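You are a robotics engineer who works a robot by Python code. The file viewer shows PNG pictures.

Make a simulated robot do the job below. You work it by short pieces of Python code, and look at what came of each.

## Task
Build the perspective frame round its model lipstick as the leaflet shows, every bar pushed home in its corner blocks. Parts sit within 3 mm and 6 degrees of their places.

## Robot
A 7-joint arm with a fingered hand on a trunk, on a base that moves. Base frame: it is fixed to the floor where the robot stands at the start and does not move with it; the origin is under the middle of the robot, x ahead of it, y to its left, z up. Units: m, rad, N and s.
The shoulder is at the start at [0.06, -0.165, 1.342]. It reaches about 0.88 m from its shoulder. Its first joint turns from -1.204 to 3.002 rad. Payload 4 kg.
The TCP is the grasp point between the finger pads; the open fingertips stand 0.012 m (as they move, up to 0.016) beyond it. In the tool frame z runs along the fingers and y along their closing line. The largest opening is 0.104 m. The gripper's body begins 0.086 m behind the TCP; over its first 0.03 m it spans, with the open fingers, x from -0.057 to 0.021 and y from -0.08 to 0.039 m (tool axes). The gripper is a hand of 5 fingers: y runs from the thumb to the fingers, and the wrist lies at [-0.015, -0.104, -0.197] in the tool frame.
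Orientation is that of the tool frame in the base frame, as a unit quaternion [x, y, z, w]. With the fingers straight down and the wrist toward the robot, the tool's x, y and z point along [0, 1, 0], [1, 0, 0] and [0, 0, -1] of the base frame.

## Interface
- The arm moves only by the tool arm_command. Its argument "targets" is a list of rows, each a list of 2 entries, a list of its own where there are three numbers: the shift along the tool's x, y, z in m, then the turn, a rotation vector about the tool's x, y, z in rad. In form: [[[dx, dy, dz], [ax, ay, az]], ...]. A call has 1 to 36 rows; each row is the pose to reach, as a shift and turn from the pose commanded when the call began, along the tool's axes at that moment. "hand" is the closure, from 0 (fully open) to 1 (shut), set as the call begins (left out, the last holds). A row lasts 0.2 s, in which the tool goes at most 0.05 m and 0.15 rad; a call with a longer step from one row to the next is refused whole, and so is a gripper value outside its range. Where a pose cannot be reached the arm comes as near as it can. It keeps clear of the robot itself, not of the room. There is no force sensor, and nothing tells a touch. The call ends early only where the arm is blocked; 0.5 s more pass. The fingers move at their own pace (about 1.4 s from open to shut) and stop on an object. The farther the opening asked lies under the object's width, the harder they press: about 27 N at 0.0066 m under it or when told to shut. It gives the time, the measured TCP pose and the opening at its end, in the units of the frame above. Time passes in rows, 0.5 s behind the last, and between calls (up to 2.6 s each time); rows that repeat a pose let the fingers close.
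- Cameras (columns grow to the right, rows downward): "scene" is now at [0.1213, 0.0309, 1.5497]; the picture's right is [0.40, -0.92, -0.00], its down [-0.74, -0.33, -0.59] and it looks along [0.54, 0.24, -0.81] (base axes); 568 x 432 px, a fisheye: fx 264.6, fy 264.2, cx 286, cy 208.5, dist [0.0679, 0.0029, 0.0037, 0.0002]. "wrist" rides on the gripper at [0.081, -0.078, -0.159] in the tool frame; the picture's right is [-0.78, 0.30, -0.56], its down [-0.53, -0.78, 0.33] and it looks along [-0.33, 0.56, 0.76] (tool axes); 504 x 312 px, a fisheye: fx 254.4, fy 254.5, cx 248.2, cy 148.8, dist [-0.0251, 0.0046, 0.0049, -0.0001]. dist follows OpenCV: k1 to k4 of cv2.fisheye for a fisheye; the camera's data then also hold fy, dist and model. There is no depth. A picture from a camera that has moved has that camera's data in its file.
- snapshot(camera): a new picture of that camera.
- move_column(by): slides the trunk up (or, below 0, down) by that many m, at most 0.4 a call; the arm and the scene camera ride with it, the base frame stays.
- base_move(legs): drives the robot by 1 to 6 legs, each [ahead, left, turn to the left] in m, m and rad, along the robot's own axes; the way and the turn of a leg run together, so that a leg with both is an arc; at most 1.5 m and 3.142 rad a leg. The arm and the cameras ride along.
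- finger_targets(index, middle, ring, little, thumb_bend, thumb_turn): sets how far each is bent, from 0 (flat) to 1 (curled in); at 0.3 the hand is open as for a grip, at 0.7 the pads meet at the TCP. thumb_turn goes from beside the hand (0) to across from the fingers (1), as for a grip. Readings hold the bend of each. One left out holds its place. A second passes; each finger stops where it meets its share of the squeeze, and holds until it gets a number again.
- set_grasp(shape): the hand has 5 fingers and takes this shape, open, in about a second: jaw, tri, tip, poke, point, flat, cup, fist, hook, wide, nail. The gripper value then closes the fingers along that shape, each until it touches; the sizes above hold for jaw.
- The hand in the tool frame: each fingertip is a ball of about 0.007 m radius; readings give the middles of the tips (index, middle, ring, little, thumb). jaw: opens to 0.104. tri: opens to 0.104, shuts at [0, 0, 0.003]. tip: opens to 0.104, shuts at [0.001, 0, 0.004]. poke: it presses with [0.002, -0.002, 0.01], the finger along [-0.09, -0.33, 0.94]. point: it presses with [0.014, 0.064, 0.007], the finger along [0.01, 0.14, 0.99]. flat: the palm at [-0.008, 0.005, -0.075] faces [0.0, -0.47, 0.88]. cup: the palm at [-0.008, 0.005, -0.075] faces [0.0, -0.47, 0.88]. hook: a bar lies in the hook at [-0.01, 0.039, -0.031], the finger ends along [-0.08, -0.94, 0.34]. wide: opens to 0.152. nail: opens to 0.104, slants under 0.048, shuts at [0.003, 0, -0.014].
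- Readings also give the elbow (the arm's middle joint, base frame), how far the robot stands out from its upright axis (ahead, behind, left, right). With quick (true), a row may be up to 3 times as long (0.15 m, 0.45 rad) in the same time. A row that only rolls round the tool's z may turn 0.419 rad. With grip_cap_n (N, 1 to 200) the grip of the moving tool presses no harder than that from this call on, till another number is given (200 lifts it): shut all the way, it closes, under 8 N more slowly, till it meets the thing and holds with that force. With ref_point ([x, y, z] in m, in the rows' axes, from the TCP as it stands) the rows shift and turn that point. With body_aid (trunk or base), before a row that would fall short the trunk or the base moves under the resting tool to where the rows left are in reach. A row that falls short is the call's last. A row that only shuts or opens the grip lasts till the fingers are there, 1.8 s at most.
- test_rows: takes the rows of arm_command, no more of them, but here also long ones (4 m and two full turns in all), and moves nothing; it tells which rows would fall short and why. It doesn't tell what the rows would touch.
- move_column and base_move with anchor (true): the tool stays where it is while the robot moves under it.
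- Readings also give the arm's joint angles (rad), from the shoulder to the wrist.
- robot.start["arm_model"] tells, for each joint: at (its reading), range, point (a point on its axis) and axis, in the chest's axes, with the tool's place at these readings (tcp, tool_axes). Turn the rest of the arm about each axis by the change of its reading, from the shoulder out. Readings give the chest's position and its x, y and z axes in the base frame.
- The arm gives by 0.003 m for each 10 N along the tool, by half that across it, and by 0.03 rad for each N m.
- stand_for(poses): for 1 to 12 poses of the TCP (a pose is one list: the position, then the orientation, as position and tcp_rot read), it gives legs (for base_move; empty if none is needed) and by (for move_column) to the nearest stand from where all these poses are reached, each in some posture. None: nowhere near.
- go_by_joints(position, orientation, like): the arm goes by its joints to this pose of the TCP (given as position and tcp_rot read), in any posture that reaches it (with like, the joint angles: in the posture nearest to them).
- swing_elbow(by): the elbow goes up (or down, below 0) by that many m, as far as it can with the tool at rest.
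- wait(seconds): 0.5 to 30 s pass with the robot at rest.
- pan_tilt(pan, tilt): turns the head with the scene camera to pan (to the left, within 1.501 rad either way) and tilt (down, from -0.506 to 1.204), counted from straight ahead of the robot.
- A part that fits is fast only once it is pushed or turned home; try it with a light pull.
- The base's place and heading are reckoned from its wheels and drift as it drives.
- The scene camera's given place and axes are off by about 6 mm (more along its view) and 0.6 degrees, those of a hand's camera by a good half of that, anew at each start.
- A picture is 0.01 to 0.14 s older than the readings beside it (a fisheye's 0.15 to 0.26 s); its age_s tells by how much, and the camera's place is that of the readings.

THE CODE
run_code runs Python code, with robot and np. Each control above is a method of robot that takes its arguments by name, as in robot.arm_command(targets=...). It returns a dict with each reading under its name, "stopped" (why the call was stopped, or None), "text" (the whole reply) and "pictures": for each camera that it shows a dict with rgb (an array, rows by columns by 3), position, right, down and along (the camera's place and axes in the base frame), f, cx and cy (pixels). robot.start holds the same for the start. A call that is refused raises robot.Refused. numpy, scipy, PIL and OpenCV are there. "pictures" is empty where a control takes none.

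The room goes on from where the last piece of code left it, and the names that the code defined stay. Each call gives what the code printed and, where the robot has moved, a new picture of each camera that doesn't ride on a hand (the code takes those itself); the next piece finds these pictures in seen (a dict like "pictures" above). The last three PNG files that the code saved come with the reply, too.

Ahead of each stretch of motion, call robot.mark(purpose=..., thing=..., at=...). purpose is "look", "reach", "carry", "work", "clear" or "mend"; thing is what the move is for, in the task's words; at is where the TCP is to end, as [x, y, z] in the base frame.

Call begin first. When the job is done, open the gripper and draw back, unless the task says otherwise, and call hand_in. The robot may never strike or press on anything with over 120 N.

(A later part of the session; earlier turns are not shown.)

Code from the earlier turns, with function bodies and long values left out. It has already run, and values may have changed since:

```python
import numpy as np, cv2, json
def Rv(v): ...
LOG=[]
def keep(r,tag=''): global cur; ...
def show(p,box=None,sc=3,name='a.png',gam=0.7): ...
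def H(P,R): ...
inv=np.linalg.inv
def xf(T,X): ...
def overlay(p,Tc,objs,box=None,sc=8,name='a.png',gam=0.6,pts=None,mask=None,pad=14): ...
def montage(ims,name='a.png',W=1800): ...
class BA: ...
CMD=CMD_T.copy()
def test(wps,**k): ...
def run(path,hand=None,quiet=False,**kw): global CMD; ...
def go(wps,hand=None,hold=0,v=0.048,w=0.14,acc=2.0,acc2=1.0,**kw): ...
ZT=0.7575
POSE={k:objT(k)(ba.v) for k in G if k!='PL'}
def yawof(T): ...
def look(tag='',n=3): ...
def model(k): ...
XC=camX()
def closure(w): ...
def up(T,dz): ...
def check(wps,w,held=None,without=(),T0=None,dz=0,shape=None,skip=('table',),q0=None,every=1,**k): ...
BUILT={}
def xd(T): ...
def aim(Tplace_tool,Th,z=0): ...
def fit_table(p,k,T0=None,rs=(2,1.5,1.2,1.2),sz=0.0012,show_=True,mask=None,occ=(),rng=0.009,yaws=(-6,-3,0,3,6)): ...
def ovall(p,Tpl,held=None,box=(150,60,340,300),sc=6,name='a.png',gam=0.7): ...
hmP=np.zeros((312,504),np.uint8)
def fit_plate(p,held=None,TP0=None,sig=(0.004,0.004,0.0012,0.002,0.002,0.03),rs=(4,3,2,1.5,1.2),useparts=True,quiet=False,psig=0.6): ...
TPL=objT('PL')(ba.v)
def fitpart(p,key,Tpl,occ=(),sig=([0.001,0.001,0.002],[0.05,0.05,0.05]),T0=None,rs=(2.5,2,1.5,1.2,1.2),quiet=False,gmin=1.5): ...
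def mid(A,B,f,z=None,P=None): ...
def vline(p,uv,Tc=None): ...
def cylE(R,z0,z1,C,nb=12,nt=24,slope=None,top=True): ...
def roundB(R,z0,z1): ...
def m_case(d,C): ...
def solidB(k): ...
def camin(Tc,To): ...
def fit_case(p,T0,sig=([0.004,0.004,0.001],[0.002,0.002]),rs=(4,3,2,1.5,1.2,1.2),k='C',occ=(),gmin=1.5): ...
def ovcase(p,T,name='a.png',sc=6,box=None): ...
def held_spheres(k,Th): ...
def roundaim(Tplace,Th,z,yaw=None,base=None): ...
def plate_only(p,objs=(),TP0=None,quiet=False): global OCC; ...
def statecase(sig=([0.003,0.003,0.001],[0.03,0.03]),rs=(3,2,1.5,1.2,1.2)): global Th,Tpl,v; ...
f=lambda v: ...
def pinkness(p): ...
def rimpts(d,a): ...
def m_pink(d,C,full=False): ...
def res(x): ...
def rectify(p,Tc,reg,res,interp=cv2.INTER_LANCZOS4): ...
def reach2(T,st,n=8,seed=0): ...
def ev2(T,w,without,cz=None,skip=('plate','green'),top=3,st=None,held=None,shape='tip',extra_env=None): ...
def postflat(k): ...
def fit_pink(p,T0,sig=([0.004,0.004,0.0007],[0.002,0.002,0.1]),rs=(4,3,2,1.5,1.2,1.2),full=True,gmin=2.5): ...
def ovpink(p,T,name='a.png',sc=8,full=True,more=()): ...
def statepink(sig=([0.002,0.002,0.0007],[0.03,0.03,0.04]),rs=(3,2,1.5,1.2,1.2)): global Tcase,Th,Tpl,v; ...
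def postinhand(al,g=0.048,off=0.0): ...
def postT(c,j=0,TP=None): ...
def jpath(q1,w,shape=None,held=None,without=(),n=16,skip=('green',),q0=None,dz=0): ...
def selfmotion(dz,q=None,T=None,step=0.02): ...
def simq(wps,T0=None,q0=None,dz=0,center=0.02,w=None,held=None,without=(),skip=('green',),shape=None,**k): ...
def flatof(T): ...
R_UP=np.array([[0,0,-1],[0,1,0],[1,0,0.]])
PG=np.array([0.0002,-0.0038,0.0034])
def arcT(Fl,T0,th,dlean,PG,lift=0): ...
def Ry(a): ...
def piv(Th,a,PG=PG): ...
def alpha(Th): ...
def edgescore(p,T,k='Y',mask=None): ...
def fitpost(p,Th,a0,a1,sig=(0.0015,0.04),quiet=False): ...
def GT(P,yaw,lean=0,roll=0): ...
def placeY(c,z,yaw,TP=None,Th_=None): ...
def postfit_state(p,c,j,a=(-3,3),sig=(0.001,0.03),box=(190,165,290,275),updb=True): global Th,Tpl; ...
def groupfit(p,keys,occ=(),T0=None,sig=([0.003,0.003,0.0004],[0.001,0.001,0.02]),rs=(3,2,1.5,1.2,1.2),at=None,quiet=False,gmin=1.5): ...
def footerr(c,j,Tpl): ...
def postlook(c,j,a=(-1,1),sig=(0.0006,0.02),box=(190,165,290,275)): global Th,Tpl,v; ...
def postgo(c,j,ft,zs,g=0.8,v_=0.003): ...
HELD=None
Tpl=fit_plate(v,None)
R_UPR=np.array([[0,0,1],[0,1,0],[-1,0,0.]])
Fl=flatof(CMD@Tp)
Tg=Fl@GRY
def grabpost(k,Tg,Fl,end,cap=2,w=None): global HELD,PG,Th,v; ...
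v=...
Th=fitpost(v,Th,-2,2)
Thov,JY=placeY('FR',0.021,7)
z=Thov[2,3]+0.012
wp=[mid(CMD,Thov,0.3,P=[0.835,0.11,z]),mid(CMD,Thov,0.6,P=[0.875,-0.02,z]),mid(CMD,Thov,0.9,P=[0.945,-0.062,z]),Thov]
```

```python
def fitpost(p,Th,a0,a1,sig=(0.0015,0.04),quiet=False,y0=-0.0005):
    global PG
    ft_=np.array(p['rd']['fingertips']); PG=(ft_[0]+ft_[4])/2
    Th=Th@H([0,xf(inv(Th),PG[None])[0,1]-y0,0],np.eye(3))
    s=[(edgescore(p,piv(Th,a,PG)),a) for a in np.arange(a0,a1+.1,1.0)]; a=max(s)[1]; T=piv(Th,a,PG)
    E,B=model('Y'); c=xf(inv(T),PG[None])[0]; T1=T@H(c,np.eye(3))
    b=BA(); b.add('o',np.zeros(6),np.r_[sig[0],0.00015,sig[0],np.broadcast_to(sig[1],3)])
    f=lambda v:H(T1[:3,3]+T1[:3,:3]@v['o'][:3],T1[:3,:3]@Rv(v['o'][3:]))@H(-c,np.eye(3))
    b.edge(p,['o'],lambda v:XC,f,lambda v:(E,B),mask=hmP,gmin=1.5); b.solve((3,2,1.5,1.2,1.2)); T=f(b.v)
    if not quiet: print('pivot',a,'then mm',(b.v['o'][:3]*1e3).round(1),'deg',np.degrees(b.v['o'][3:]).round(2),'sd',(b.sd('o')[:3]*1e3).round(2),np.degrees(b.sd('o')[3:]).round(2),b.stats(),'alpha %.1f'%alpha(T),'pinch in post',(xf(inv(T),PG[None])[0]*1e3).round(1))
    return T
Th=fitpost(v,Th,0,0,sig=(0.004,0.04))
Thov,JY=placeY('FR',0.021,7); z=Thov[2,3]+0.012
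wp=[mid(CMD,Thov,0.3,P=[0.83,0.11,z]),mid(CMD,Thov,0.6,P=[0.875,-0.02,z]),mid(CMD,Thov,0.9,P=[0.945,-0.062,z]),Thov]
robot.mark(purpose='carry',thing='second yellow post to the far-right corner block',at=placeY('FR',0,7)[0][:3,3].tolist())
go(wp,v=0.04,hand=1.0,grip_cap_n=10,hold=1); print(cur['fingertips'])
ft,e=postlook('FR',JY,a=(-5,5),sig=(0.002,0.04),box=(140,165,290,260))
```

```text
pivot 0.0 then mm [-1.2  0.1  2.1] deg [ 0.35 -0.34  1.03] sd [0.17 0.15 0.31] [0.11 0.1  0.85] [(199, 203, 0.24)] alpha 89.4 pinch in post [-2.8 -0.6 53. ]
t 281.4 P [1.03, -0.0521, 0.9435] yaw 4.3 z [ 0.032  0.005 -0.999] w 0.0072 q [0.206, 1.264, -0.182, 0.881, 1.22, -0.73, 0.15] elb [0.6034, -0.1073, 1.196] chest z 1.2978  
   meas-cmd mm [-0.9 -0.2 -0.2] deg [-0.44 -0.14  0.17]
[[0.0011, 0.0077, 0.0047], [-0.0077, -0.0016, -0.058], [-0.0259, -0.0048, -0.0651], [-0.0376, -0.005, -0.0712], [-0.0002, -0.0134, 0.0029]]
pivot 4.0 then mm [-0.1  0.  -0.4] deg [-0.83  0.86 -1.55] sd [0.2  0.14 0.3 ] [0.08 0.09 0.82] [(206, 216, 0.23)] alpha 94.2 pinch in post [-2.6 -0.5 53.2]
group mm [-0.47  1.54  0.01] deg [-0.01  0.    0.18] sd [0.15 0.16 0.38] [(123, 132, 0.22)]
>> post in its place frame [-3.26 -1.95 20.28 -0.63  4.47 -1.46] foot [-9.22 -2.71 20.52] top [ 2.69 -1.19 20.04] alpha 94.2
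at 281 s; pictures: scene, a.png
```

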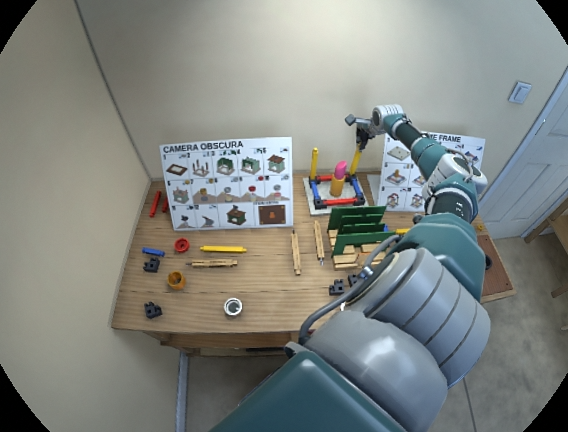

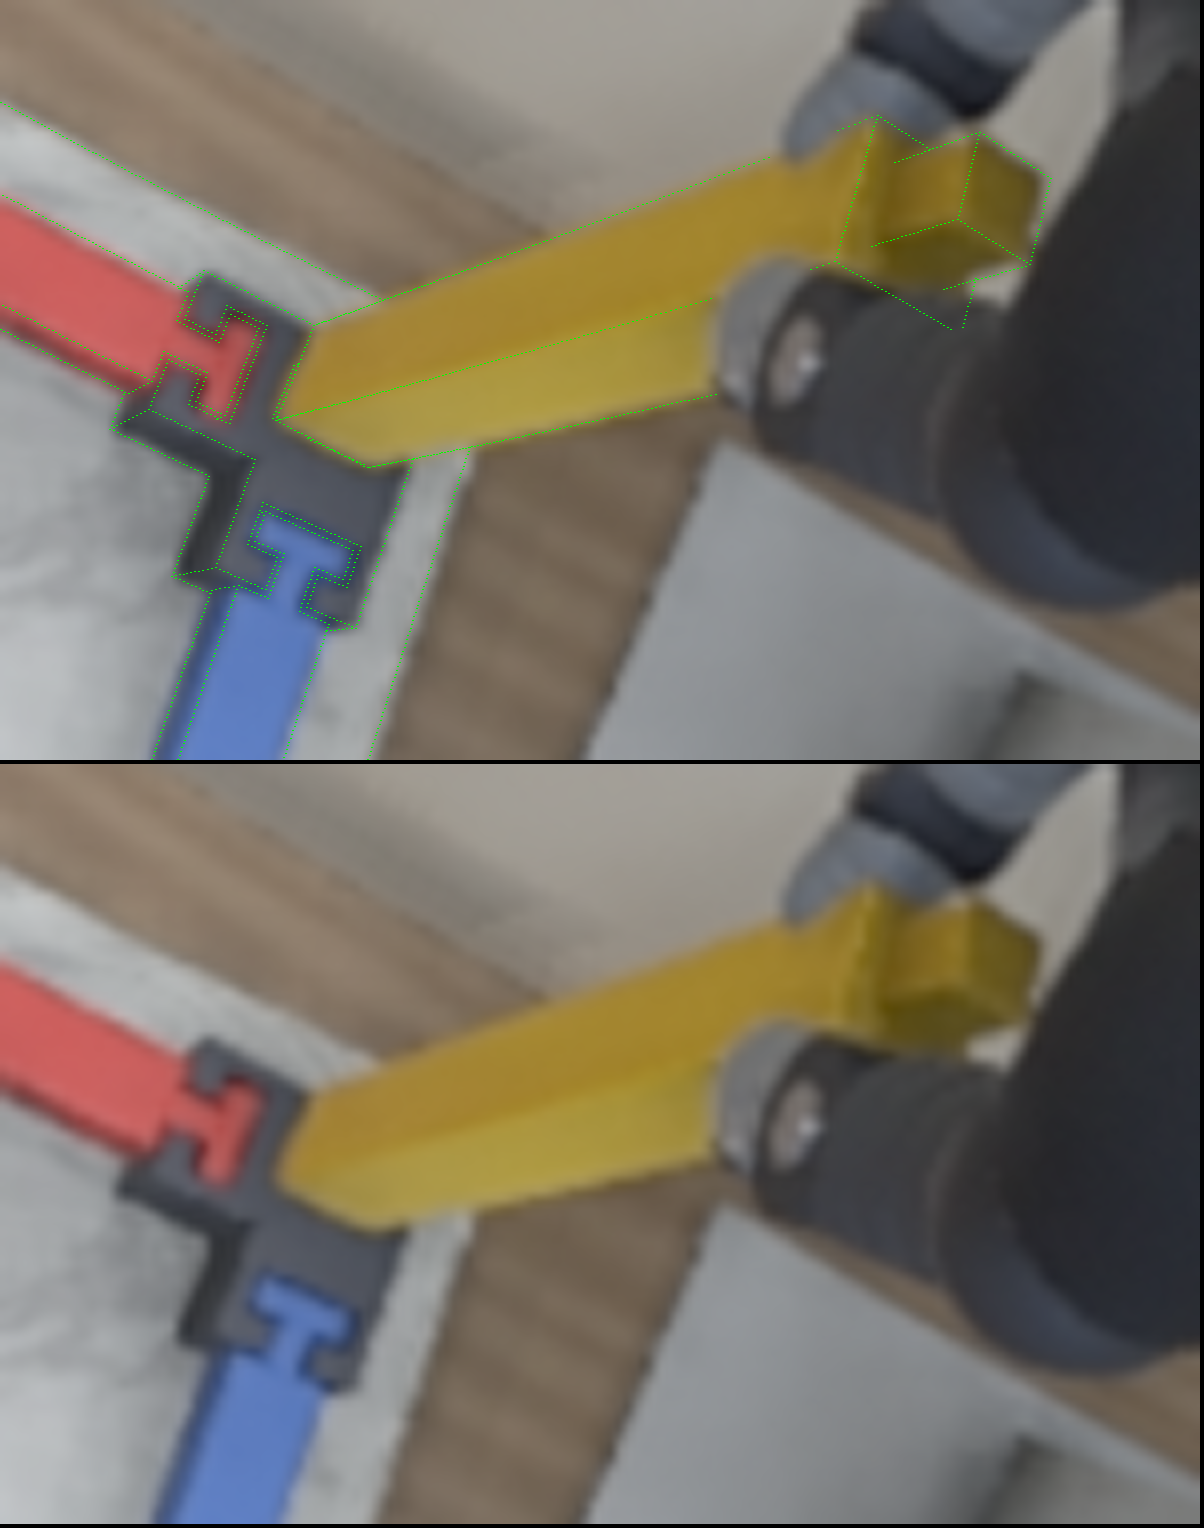

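```python
FOOT=np.array([0,0,-0.0763])
def aimfoot(c,j,z,ty):
    """tool pose: foot over the hole at height z above its seat, post tilted ty deg about its y"""
    return CMD@postT(c,j,Tpl)@H(FOOT+[0,0,z],Ry(ty))@H(-FOOT,np.eye(3))@inv(Th)
go([aimfoot('FR',JY,0.0145,e[4])],v=0.005,w=0.03,acc=1,acc2=0.5,hold=2)
BXP=(140,165,290,260); ft,e=postlook('FR',JY,a=(-4,4),sig=(0.001,0.03),box=BXP)
```

```text
t 282.6 P [1.0319, -0.0588, 0.938] yaw 5.5 z [ 0.042  0.016 -0.999] w 0.0072 q [0.206, 1.248, -0.161, 0.834, 1.276, -0.709, 0.047] elb [0.6011, -0.1063, 1.1922] chest z 1.2978  
   meas-cmd mm [-1.5  1.9  0.3] deg [ 0.04 -0.   -0.04]
pivot 0.0 then mm [-0.3  0.  -0.2] deg [ 0.02 -0.4   0.66] sd [0.19 0.14 0.27] [0.08 0.09 0.8 ] [(206, 216, 0.3)] alpha 93.8 pinch in post [-2.2 -0.5 53.4]
group mm [0.38 1.53 0.06] deg [ 0.   -0.   -0.03] sd [0.16 0.14 0.38] [(131, 141, 0.23)]
>> post in its place frame [ 4.49 -0.71 14.19 -0.02  4.5   0.67] foot [-1.5  -0.77 14.43] top [10.48 -0.64 13.96] alpha 93.8
at 283 s; pictures: scene, a.png
```

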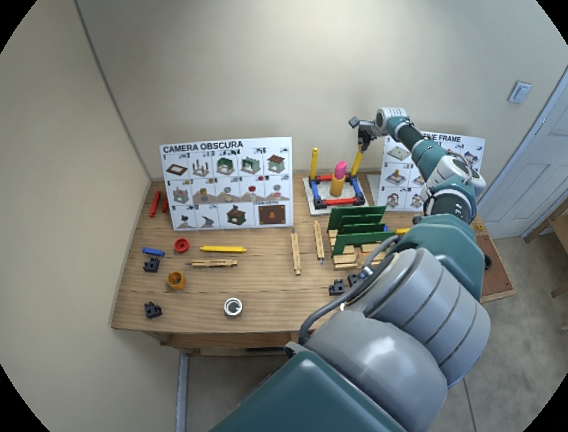

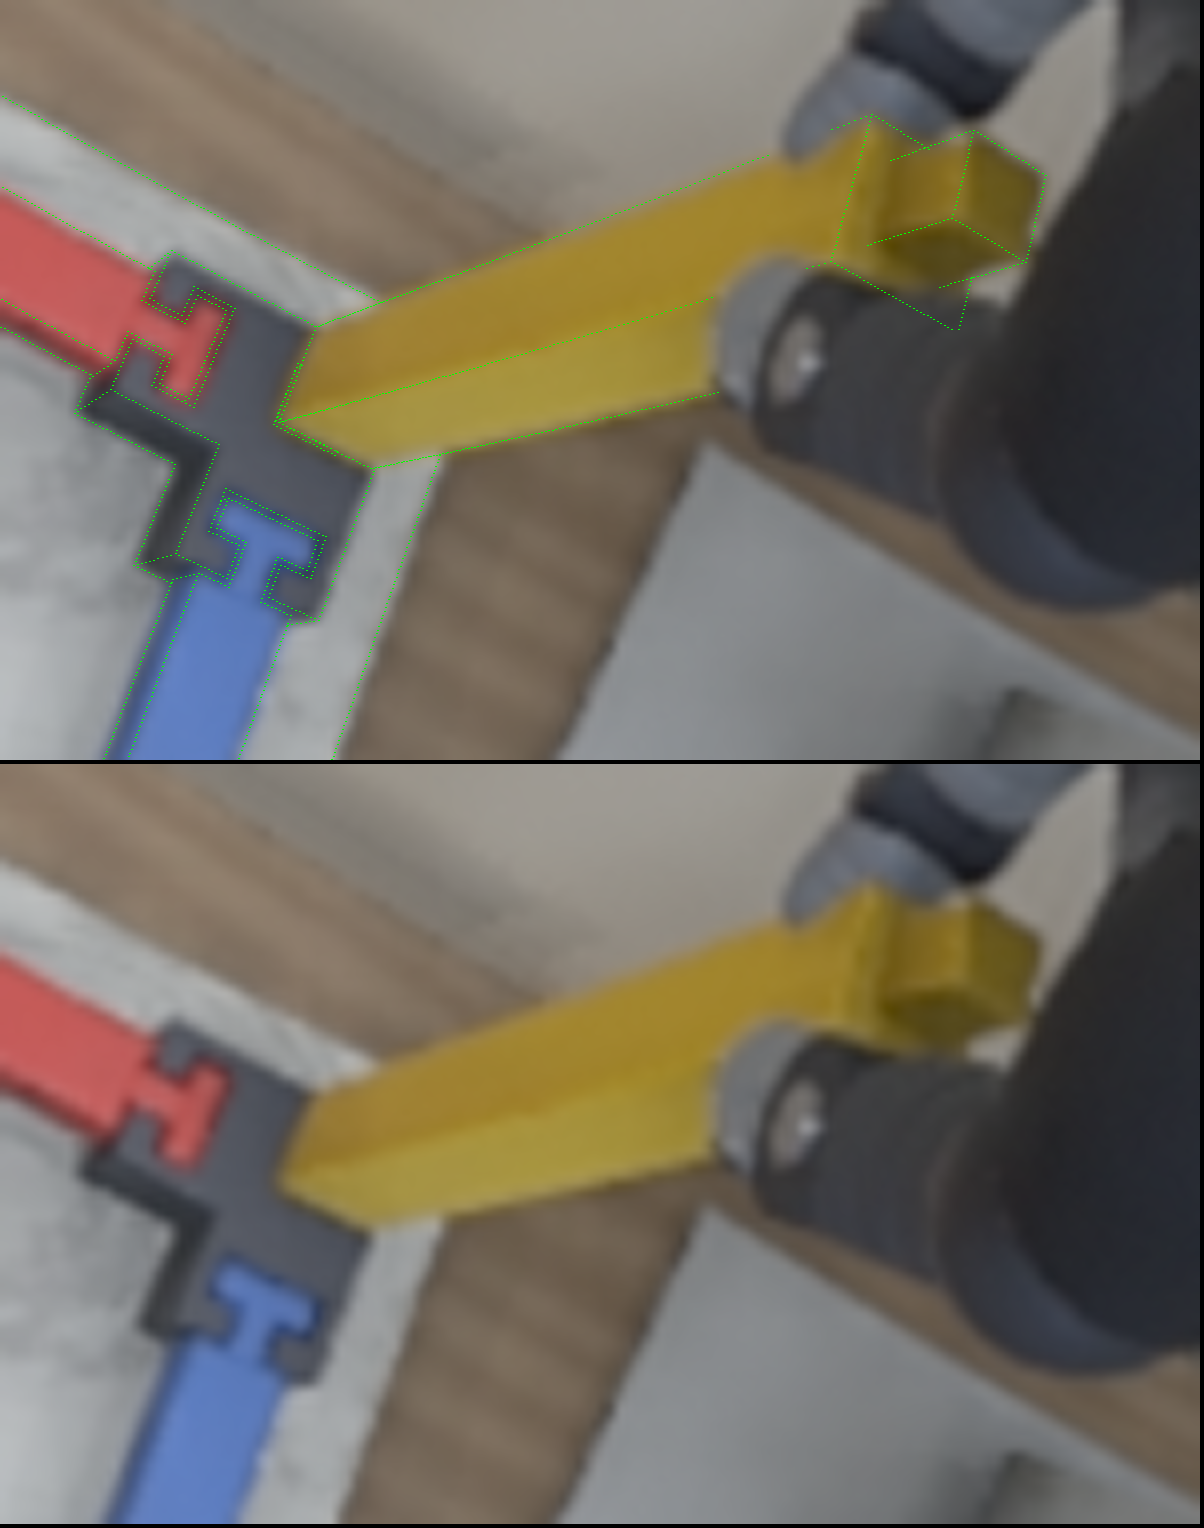

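```python
pw=[l['p'] for l in LOG if l['cam']=='wrist' and l['tag'].startswith('post FR')]
Th=fitpost(pw[0],Th,0,0,sig=(0.001,0.02)); Tpl=groupfit(v,['BFR'],[(Th@H([0,0,-0.002],np.eye(3)),model('Y')[1]*1.0)],sig=([0.003,0.003,0.0004],[0.001,0.001,0.008])); ft,e=footerr('FR',JY,Tpl)
def postblock(c,j,box):
    """new picture; the post is taken to sit in the hand as before"""
    global v,Tpl
    v=look('post '+c,n=6); Tpl=groupfit(v,['B'+c],[(Th,model('Y')[1]),(Th@H([0,0,-0.004],np.eye(3)),model('Y')[1])],sig=([0.003,0.003,0.0004],[0.001,0.001,0.008])); r=footerr(c,j,Tpl)
    montage([ovall(v,Tpl,('Y',Th),box=box,sc=8,name=None),show(v,box,8,None,0.7)],'a.png'); return r
postgo('FR',JY,ft,[0.0135],g=0.9)
ft,e=postblock('FR',JY,BXP)
```

```text
pivot 0.0 then mm [0.1 0.  0. ] deg [-0.03  0.26 -0.21] sd [0.19 0.14 0.27] [0.08 0.09 0.71] [(203, 216, 0.27)] alpha 94.1 pinch in post [-2.4 -0.5 53.3]
group mm [0.41 1.59 0.05] deg [ 0.   -0.    0.07] sd [0.16 0.14 0.38] [(127, 137, 0.25)]
>> post in its place frame [ 4.44 -0.77 14.24 -0.06  4.77  0.36] foot [-1.91 -0.87 14.51] top [10.78 -0.67 13.98] alpha 94.1
t 283.5 P [1.0322, -0.0613, 0.9358] yaw 5.5 z [ 0.042  0.016 -0.999] w 0.0072 q [0.218, 1.241, -0.162, 0.819, 1.276, -0.71, 0.031] elb [0.6018, -0.1054, 1.1908] chest z 1.2978  
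   meas-cmd mm [-2.2  1.  -0.8] deg [ 0.04 -0.   -0.04]
group mm [-0.45  1.01 -0.07] deg [-0.    0.    0.01] sd [0.16 0.14 0.38] [(122, 136, 0.25)]
>> post in its place frame [ 5.84 -0.   12.33 -0.12  4.74  0.43] foot [-0.47 -0.18 12.59] top [12.14  0.17 12.07] alpha 94.1
at 284 s; pictures: scene, a.png
```

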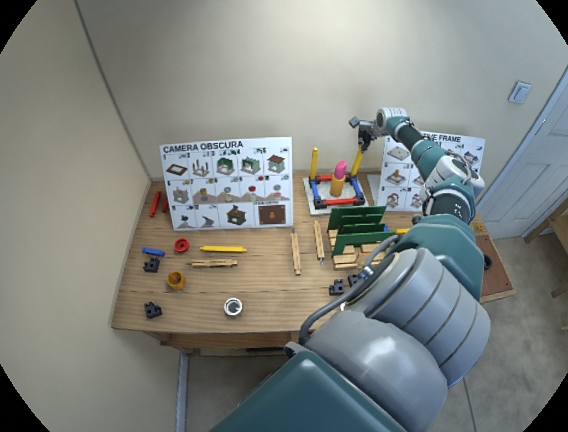

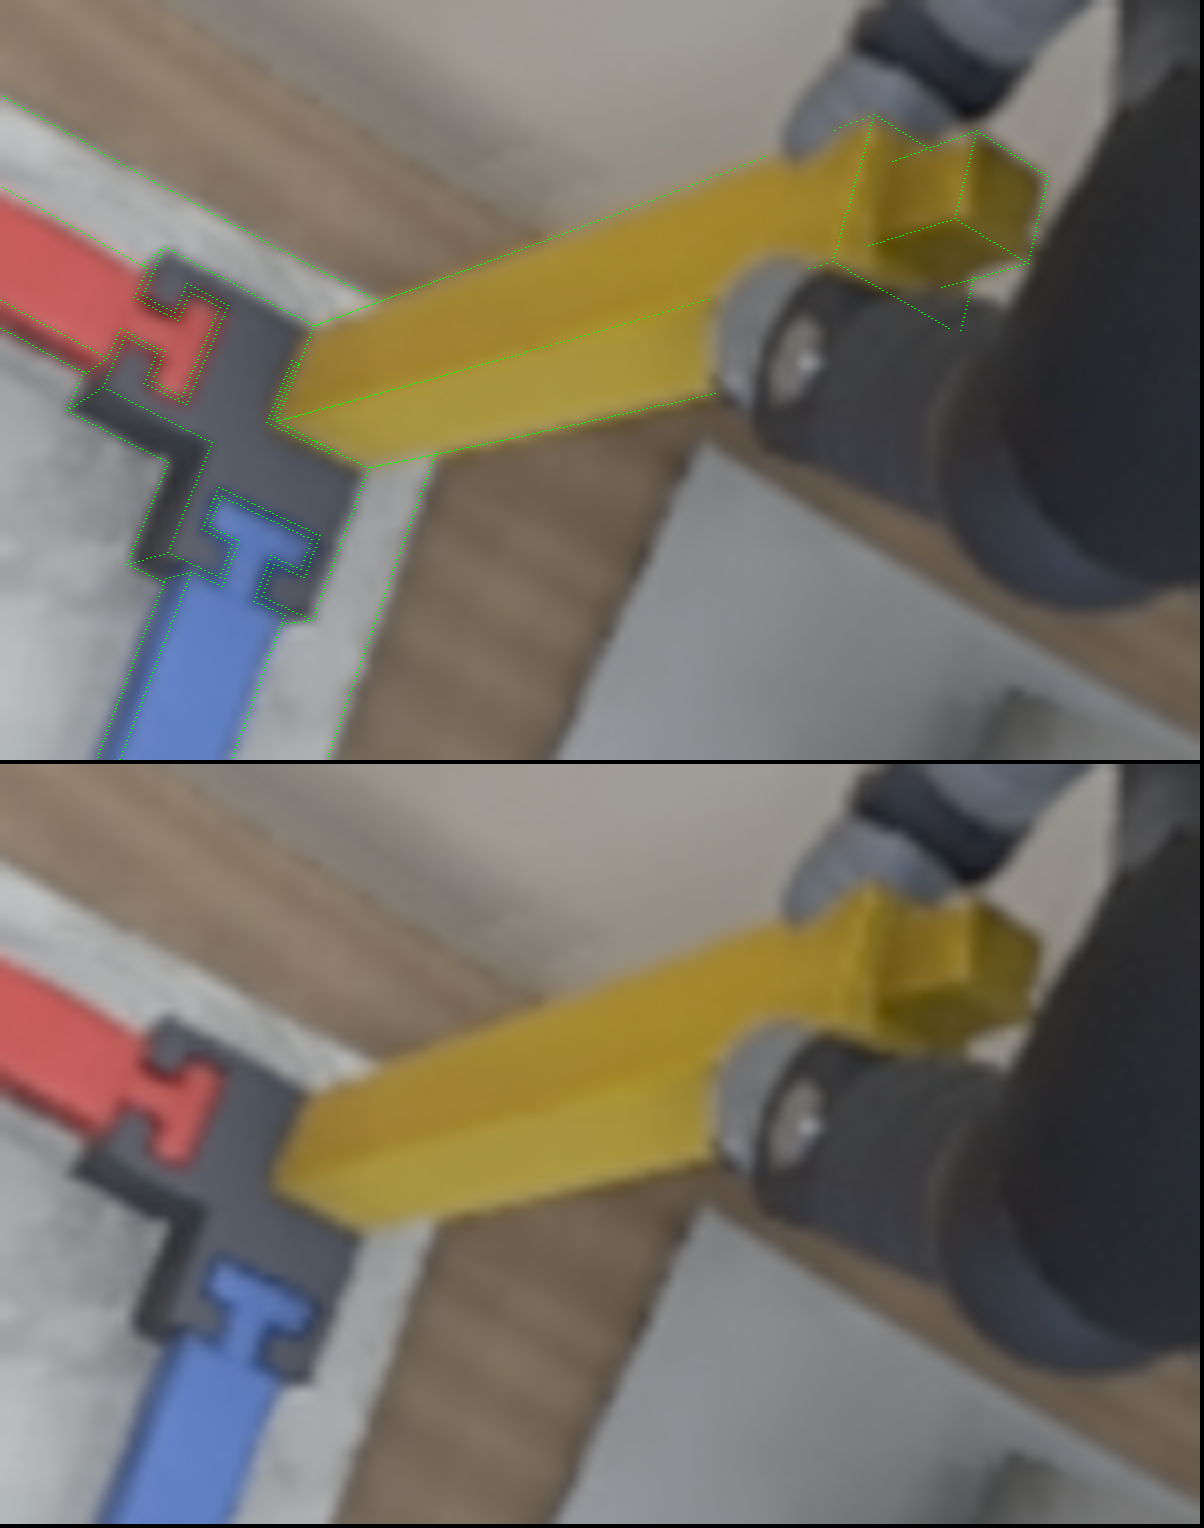

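```python
robot.mark(purpose='work',thing='push the second yellow post into the far-right block',at=aim(postT('FR',JY,Tpl),Th,0)[:3,3].tolist())
go([(aimfoot('FR',JY,0.0085,4.7),0.002),(aimfoot('FR',JY,0.005,0),0.004)],w=0.03,acc=0.5,acc2=0.5,hold=1)
ft,e=postlook('FR',JY,a=(-5,5),sig=(0.002,0.03),box=BXP)
```

```text
t 285.0 P [1.0319, -0.0522, 0.9303] yaw 5.4 z [ 0.05  -0.07  -0.996] w 0.0072 q [0.223, 1.244, -0.227, 0.894, 1.11, -0.703, 0.197] elb [0.6018, -0.1054, 1.1908] chest z 1.2978  
   meas-cmd mm [-1.  -0.3  1. ] deg [-0.2   0.25  0.04]
pivot 0.0 then mm [ 0.2  0.1 -0.1] deg [-0.3   0.72 -0.21] sd [0.2  0.14 0.29] [0.08 0.1  0.76] [(212, 218, 0.23)] alpha 94.8 pinch in post [-2.5 -0.6 53.4]
group mm [-0.05  0.35  0.02] deg [-0.   0.  -0.3] sd [0.16 0.17 0.38] [(123, 137, 0.19)]
>> post in its place frame [-0.17 -0.08  6.04 -0.53  0.58  0.14] foot [-0.94 -0.78  6.05] top [0.61 0.62 6.03] alpha 94.8
at 285 s; pictures: scene, a.png
```

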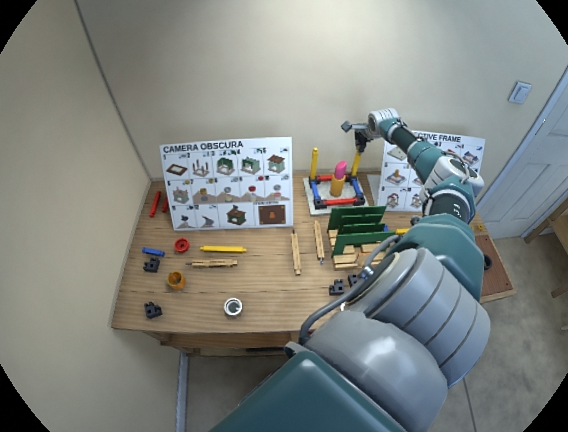

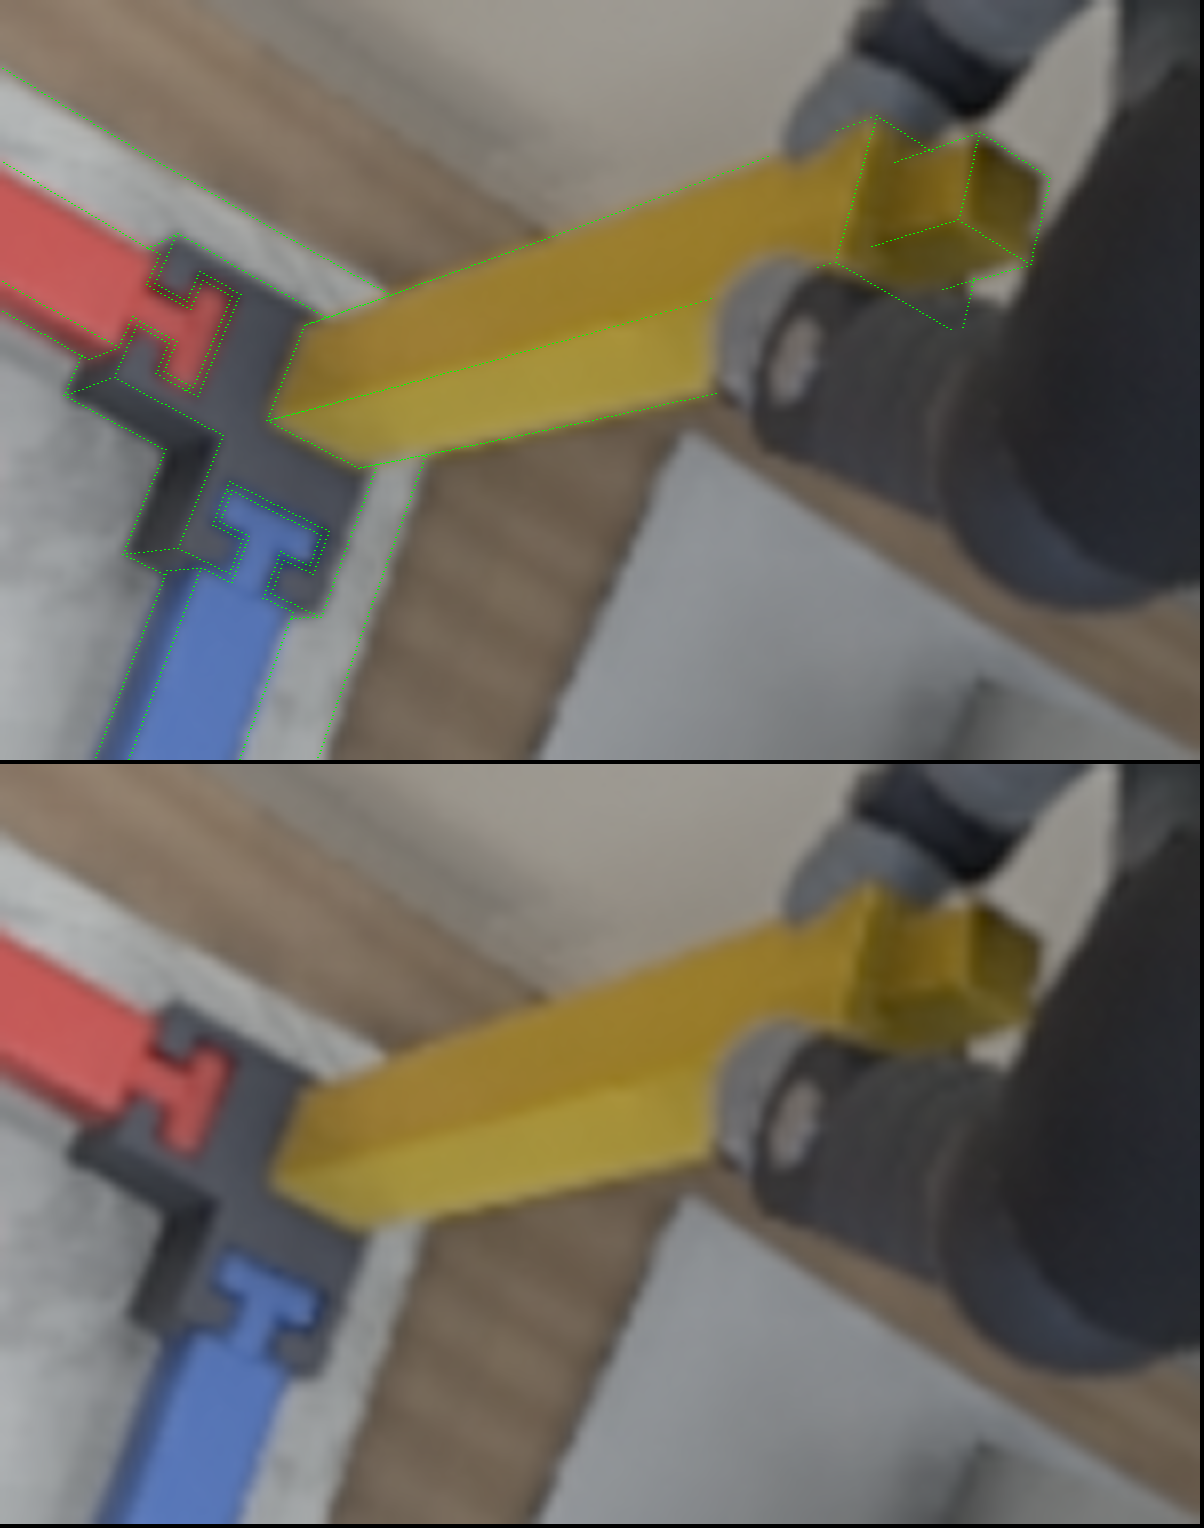

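```python
def presspost(c,j,ft,press=0.004,g=0.5):
    Tq=CMD@postT(c,j,Tpl); T1=CMD.copy(); T1[:3,3]+=Tq[:3,:3]@np.array([-g*ft[0],-g*ft[1],2-ft[2]])/1e3
    go([(T1,0.003),(up(T1,-0.002-press),0.004)],acc=0.5,acc2=0.5,hold=1)
presspost('FR',JY,ft); print(cur['fingertips'])
ft,e=postlook('FR',JY,a=(-2,2),sig=(0.002,0.03),box=BXP)
```

```text
t 286.3 P [1.0328, -0.0508, 0.9252] yaw 5.3 z [ 0.057 -0.068 -0.996] w 0.0077 q [0.255, 1.22, -0.232, 0.857, 1.105, -0.693, 0.166] elb [0.6067, -0.0993, 1.187] chest z 1.2993  
   meas-cmd mm [-0.6  1.5  5.9] deg [-0.09 -0.15 -0.03]
[[0.0011, 0.0077, 0.0047], [-0.0077, -0.0016, -0.058], [-0.0259, -0.0048, -0.0651], [-0.0376, -0.005, -0.0712], [-0.0002, -0.0134, 0.0029]]
pivot -1.0 then mm [-0.1  0.1  1.4] deg [-0.83  0.57 -0.36] sd [0.18 0.14 0.28] [0.08 0.09 0.67] [(213, 224, 0.2)] alpha 94.3 pinch in post [-2.4 -0.6 52. ]
group mm [0.18 1.19 0.01] deg [ 0.   0.  -0.1] sd [0.16 0.17 0.37] [(124, 140, 0.18)]
>> post in its place frame [ 0.1   0.68  2.41 -0.97  0.2  -0.48] foot [-0.18 -0.61  2.42] top [0.37 1.97 2.4 ] alpha 94.3
at 286 s; pictures: scene, a.png
```

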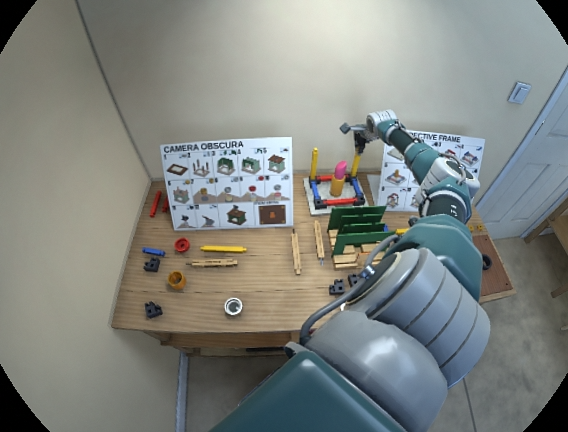

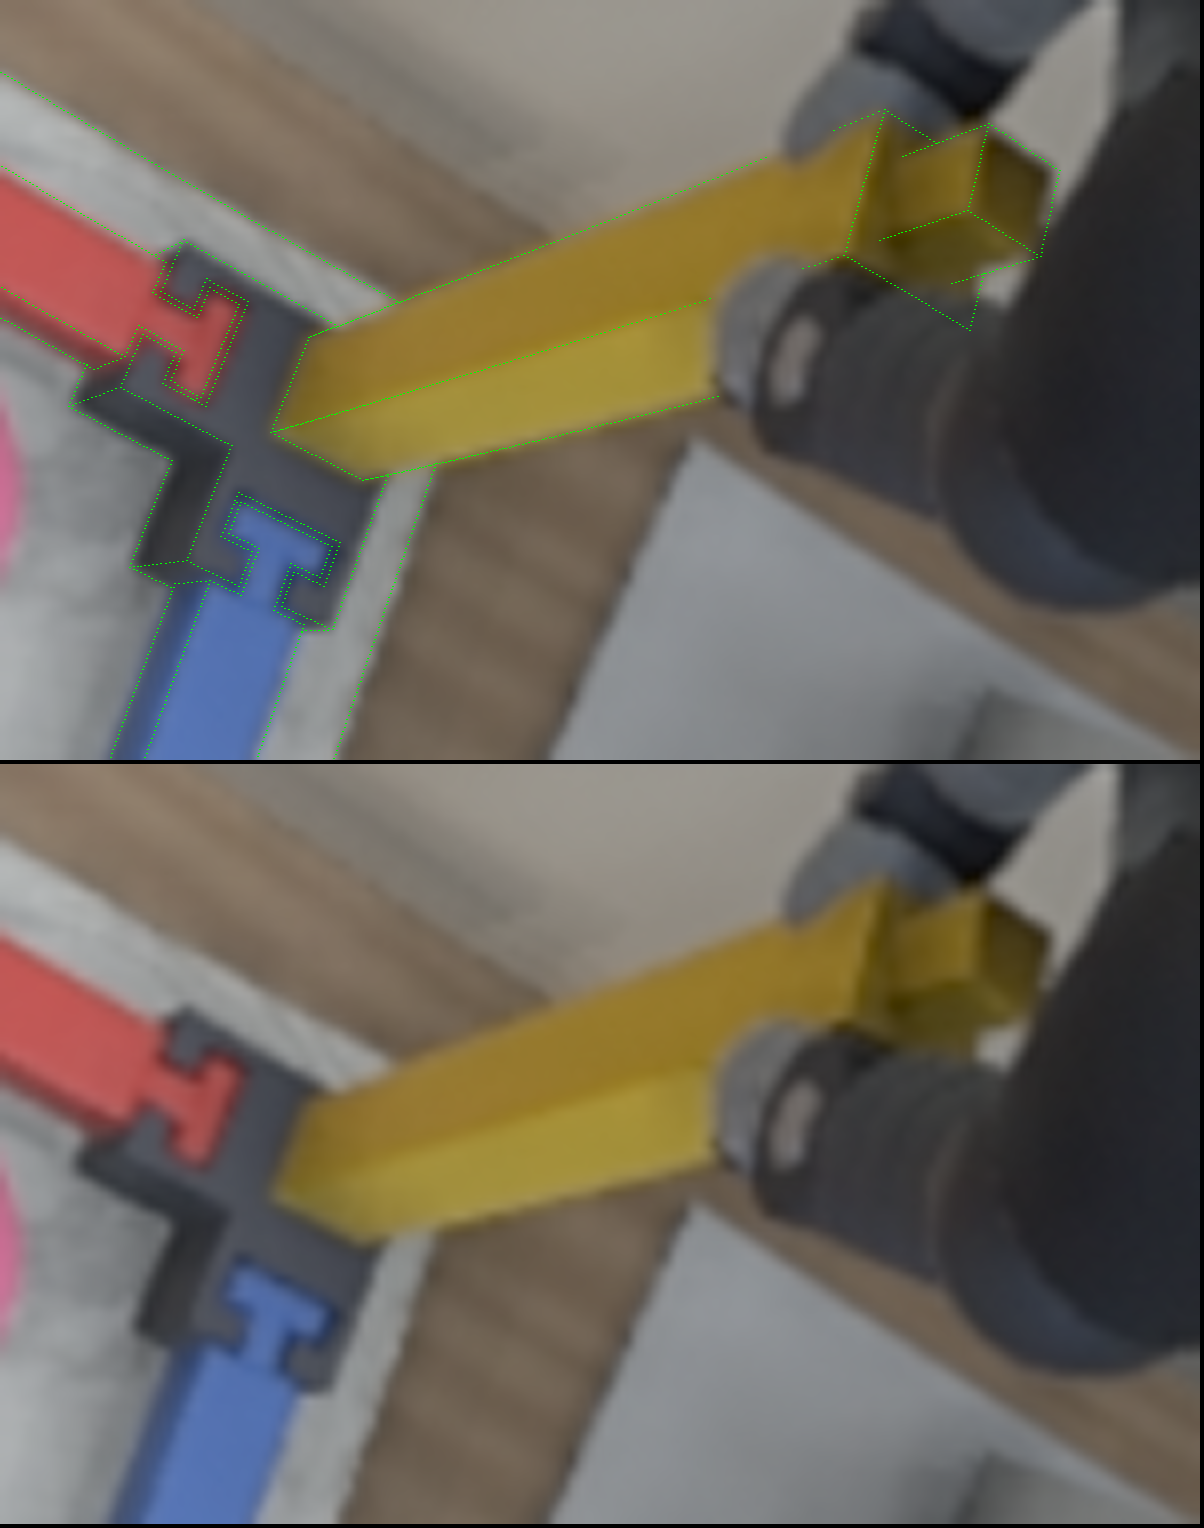

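```python
show(v,name='b.png',sc=3)
pw=[l['p'] for l in LOG if l['cam']=='wrist' and l['tag'].startswith('post FR')]
for p in pw:
    Tp_=fit_plate(p,('Y',Th),quiet=True); print('plate vs arm',xd(inv(inv(p['T'])@TPL)@Tp_))
    Ty=fitpart(p,'YFL',Tp_,sig=([0.002,0.002,0.004],[0.002,0.002,0.05]),rs=(3,2.5,2,1.5,1.2,1.2))
overlay(p,XC,[(Ty,*model('Y')),(Tp_@BUILT['BFL'],*model('B'))],sc=8,pad=10,name='a.png')
```

```text
plate vs arm [-0.85  0.77 -0.05 -0.02  0.13  0.1 ]
YFL vs BUILT [ 0.66 -0.38  1.86  0.07  0.01 -0.99] sd [0.27 0.3  0.71] [0.08 0.08 0.53] [(203, 205, 0.14)]
plate vs arm [ 0.29  0.86 -0.49 -0.04  0.17  0.03]
YFL vs BUILT [ 0.63 -0.31  1.74  0.06  0.   -0.93] sd [0.31 0.3  0.65] [0.08 0.08 0.54] [(220, 221, 0.16)]
plate vs arm [-0.54  0.08 -1.62 -0.05  0.19  0.09]
YFL vs BUILT [ 0.67 -0.31  1.68  0.09 -0.01 -0.74] sd [0.31 0.29 0.65] [0.08 0.08 0.53] [(220, 221, 0.14)]
plate vs arm [-0.11 -0.32 -1.2  -0.35  0.04  0.03]
YFL vs BUILT [ 0.44 -0.47  2.54  0.03 -0.1  -0.65] sd [0.22 0.27 0.56] [0.08 0.07 0.47] [(235, 236, 0.15)]
plate vs arm [ 0.23  0.41 -0.87  0.    0.17 -0.03]
YFL vs BUILT [ 0.73 -0.61  2.22  0.13 -0.03 -1.03] sd [0.2  0.26 0.52] [0.08 0.07 0.46] [(242, 245, 0.17)]
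at 286 s; pictures: b.png, a.png
```

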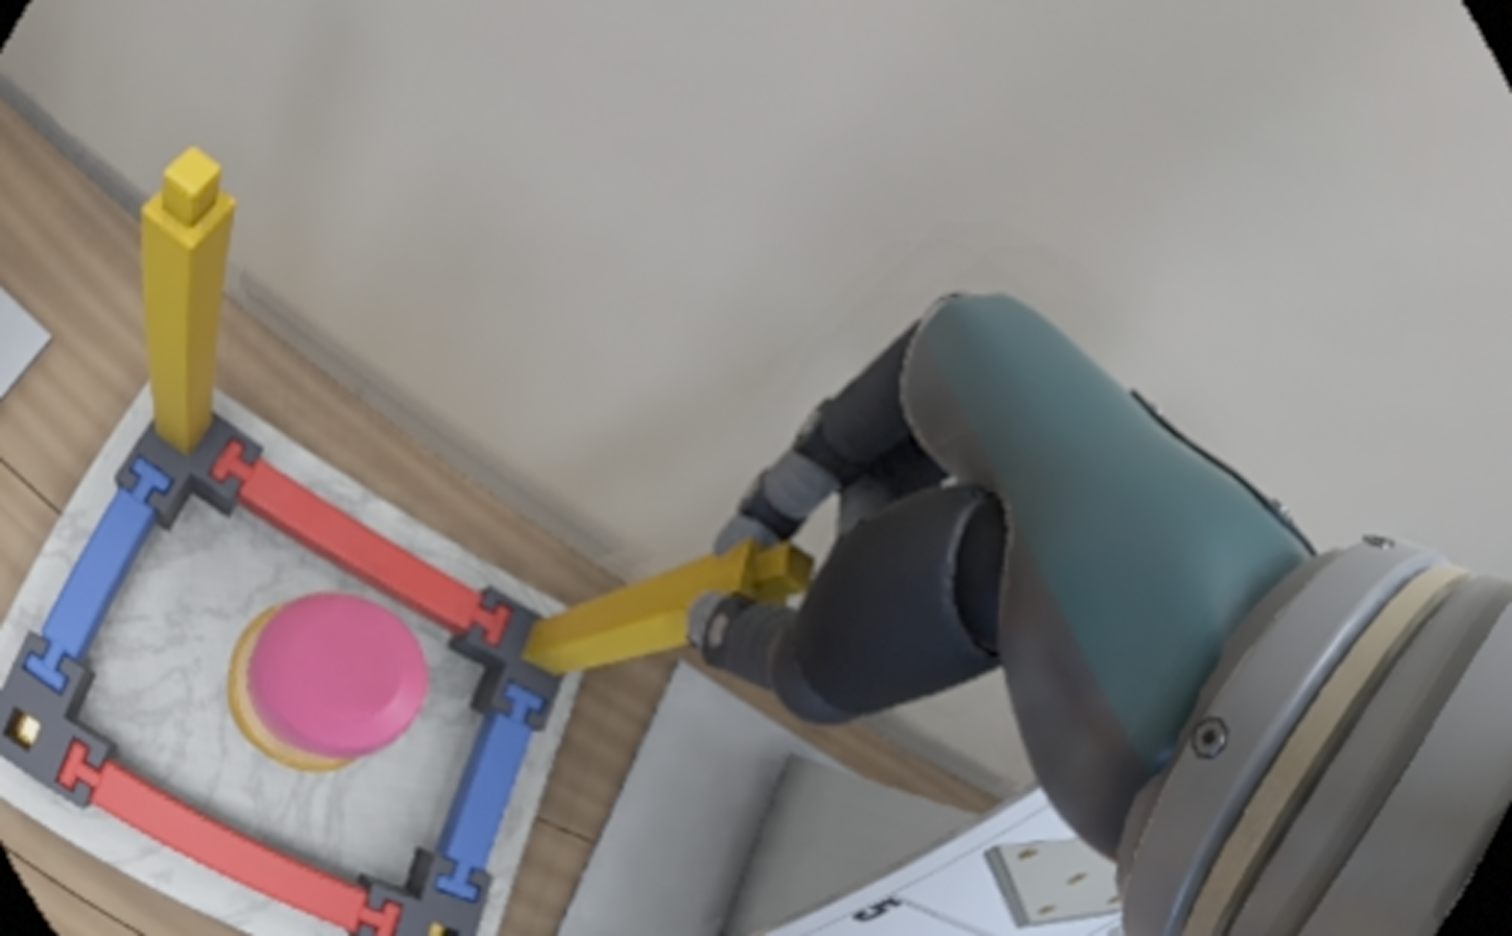

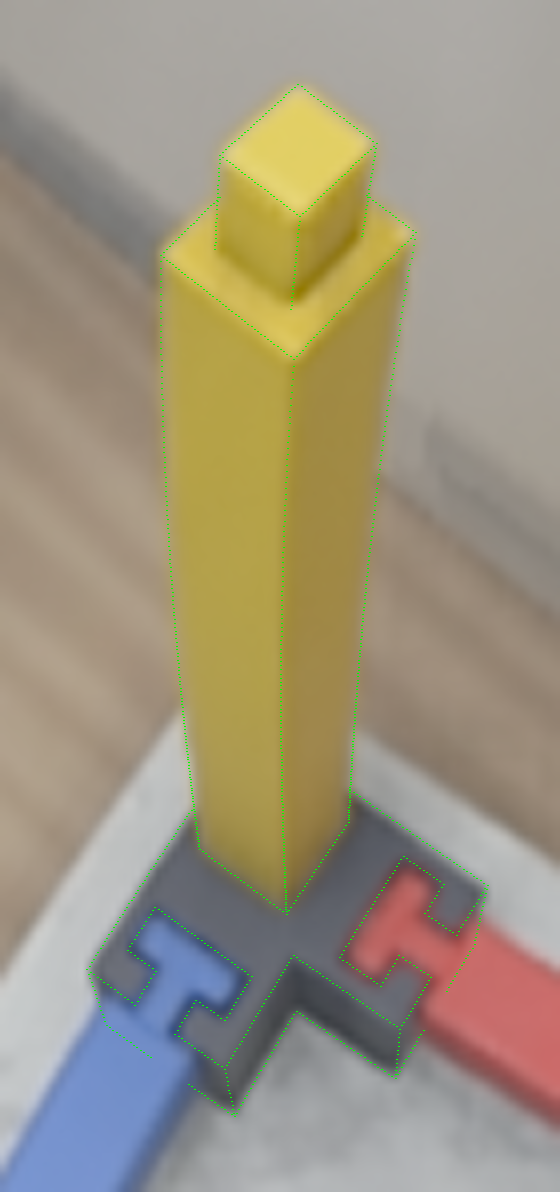

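```python
v_before=v
go([up(CMD,-0.005)],v=0.003,acc=0.5,acc2=0.5,hold=1,hand=1.0,grip_cap_n=22); print(cur['fingertips'])
ft,e=postlook('FR',JY,a=(-2,2),sig=(0.002,0.03),box=BXP)
```

```text
t 287.2 P [1.0326, -0.0522, 0.9239] yaw 5.2 z [ 0.065 -0.065 -0.996] w 0.0066 q [0.25, 1.216, -0.23, 0.855, 1.105, -0.682, 0.164] elb [0.6038, -0.0964, 1.1864] chest z 1.2991  
   meas-cmd mm [-0.8  0.1  9.6] deg [ 0.09 -0.63 -0.09]
[[0.0011, 0.0077, 0.0047], [-0.0082, -0.0023, -0.06], [-0.0259, -0.0048, -0.0651], [-0.0364, -0.0053, -0.07], [0.0002, -0.0121, 0.0021]]
pivot 0.0 then mm [0.1 0.1 1.1] deg [-0.43  0.22  0.68] sd [0.18 0.14 0.27] [0.08 0.09 0.7 ] [(216, 226, 0.22)] alpha 94.5 pinch in post [-2.7 -0.6 51.3]
group mm [0.58 1.3  0.08] deg [ 0.    0.   -0.01] sd [0.16 0.17 0.37] [(121, 140, 0.18)]
>> post in its place frame [ 0.31  0.44  2.9  -0.94  0.49  0.1 ] foot [-0.33 -0.81  2.91] top [0.96 1.69 2.89] alpha 94.5
at 287 s; pictures: scene, a.png
```

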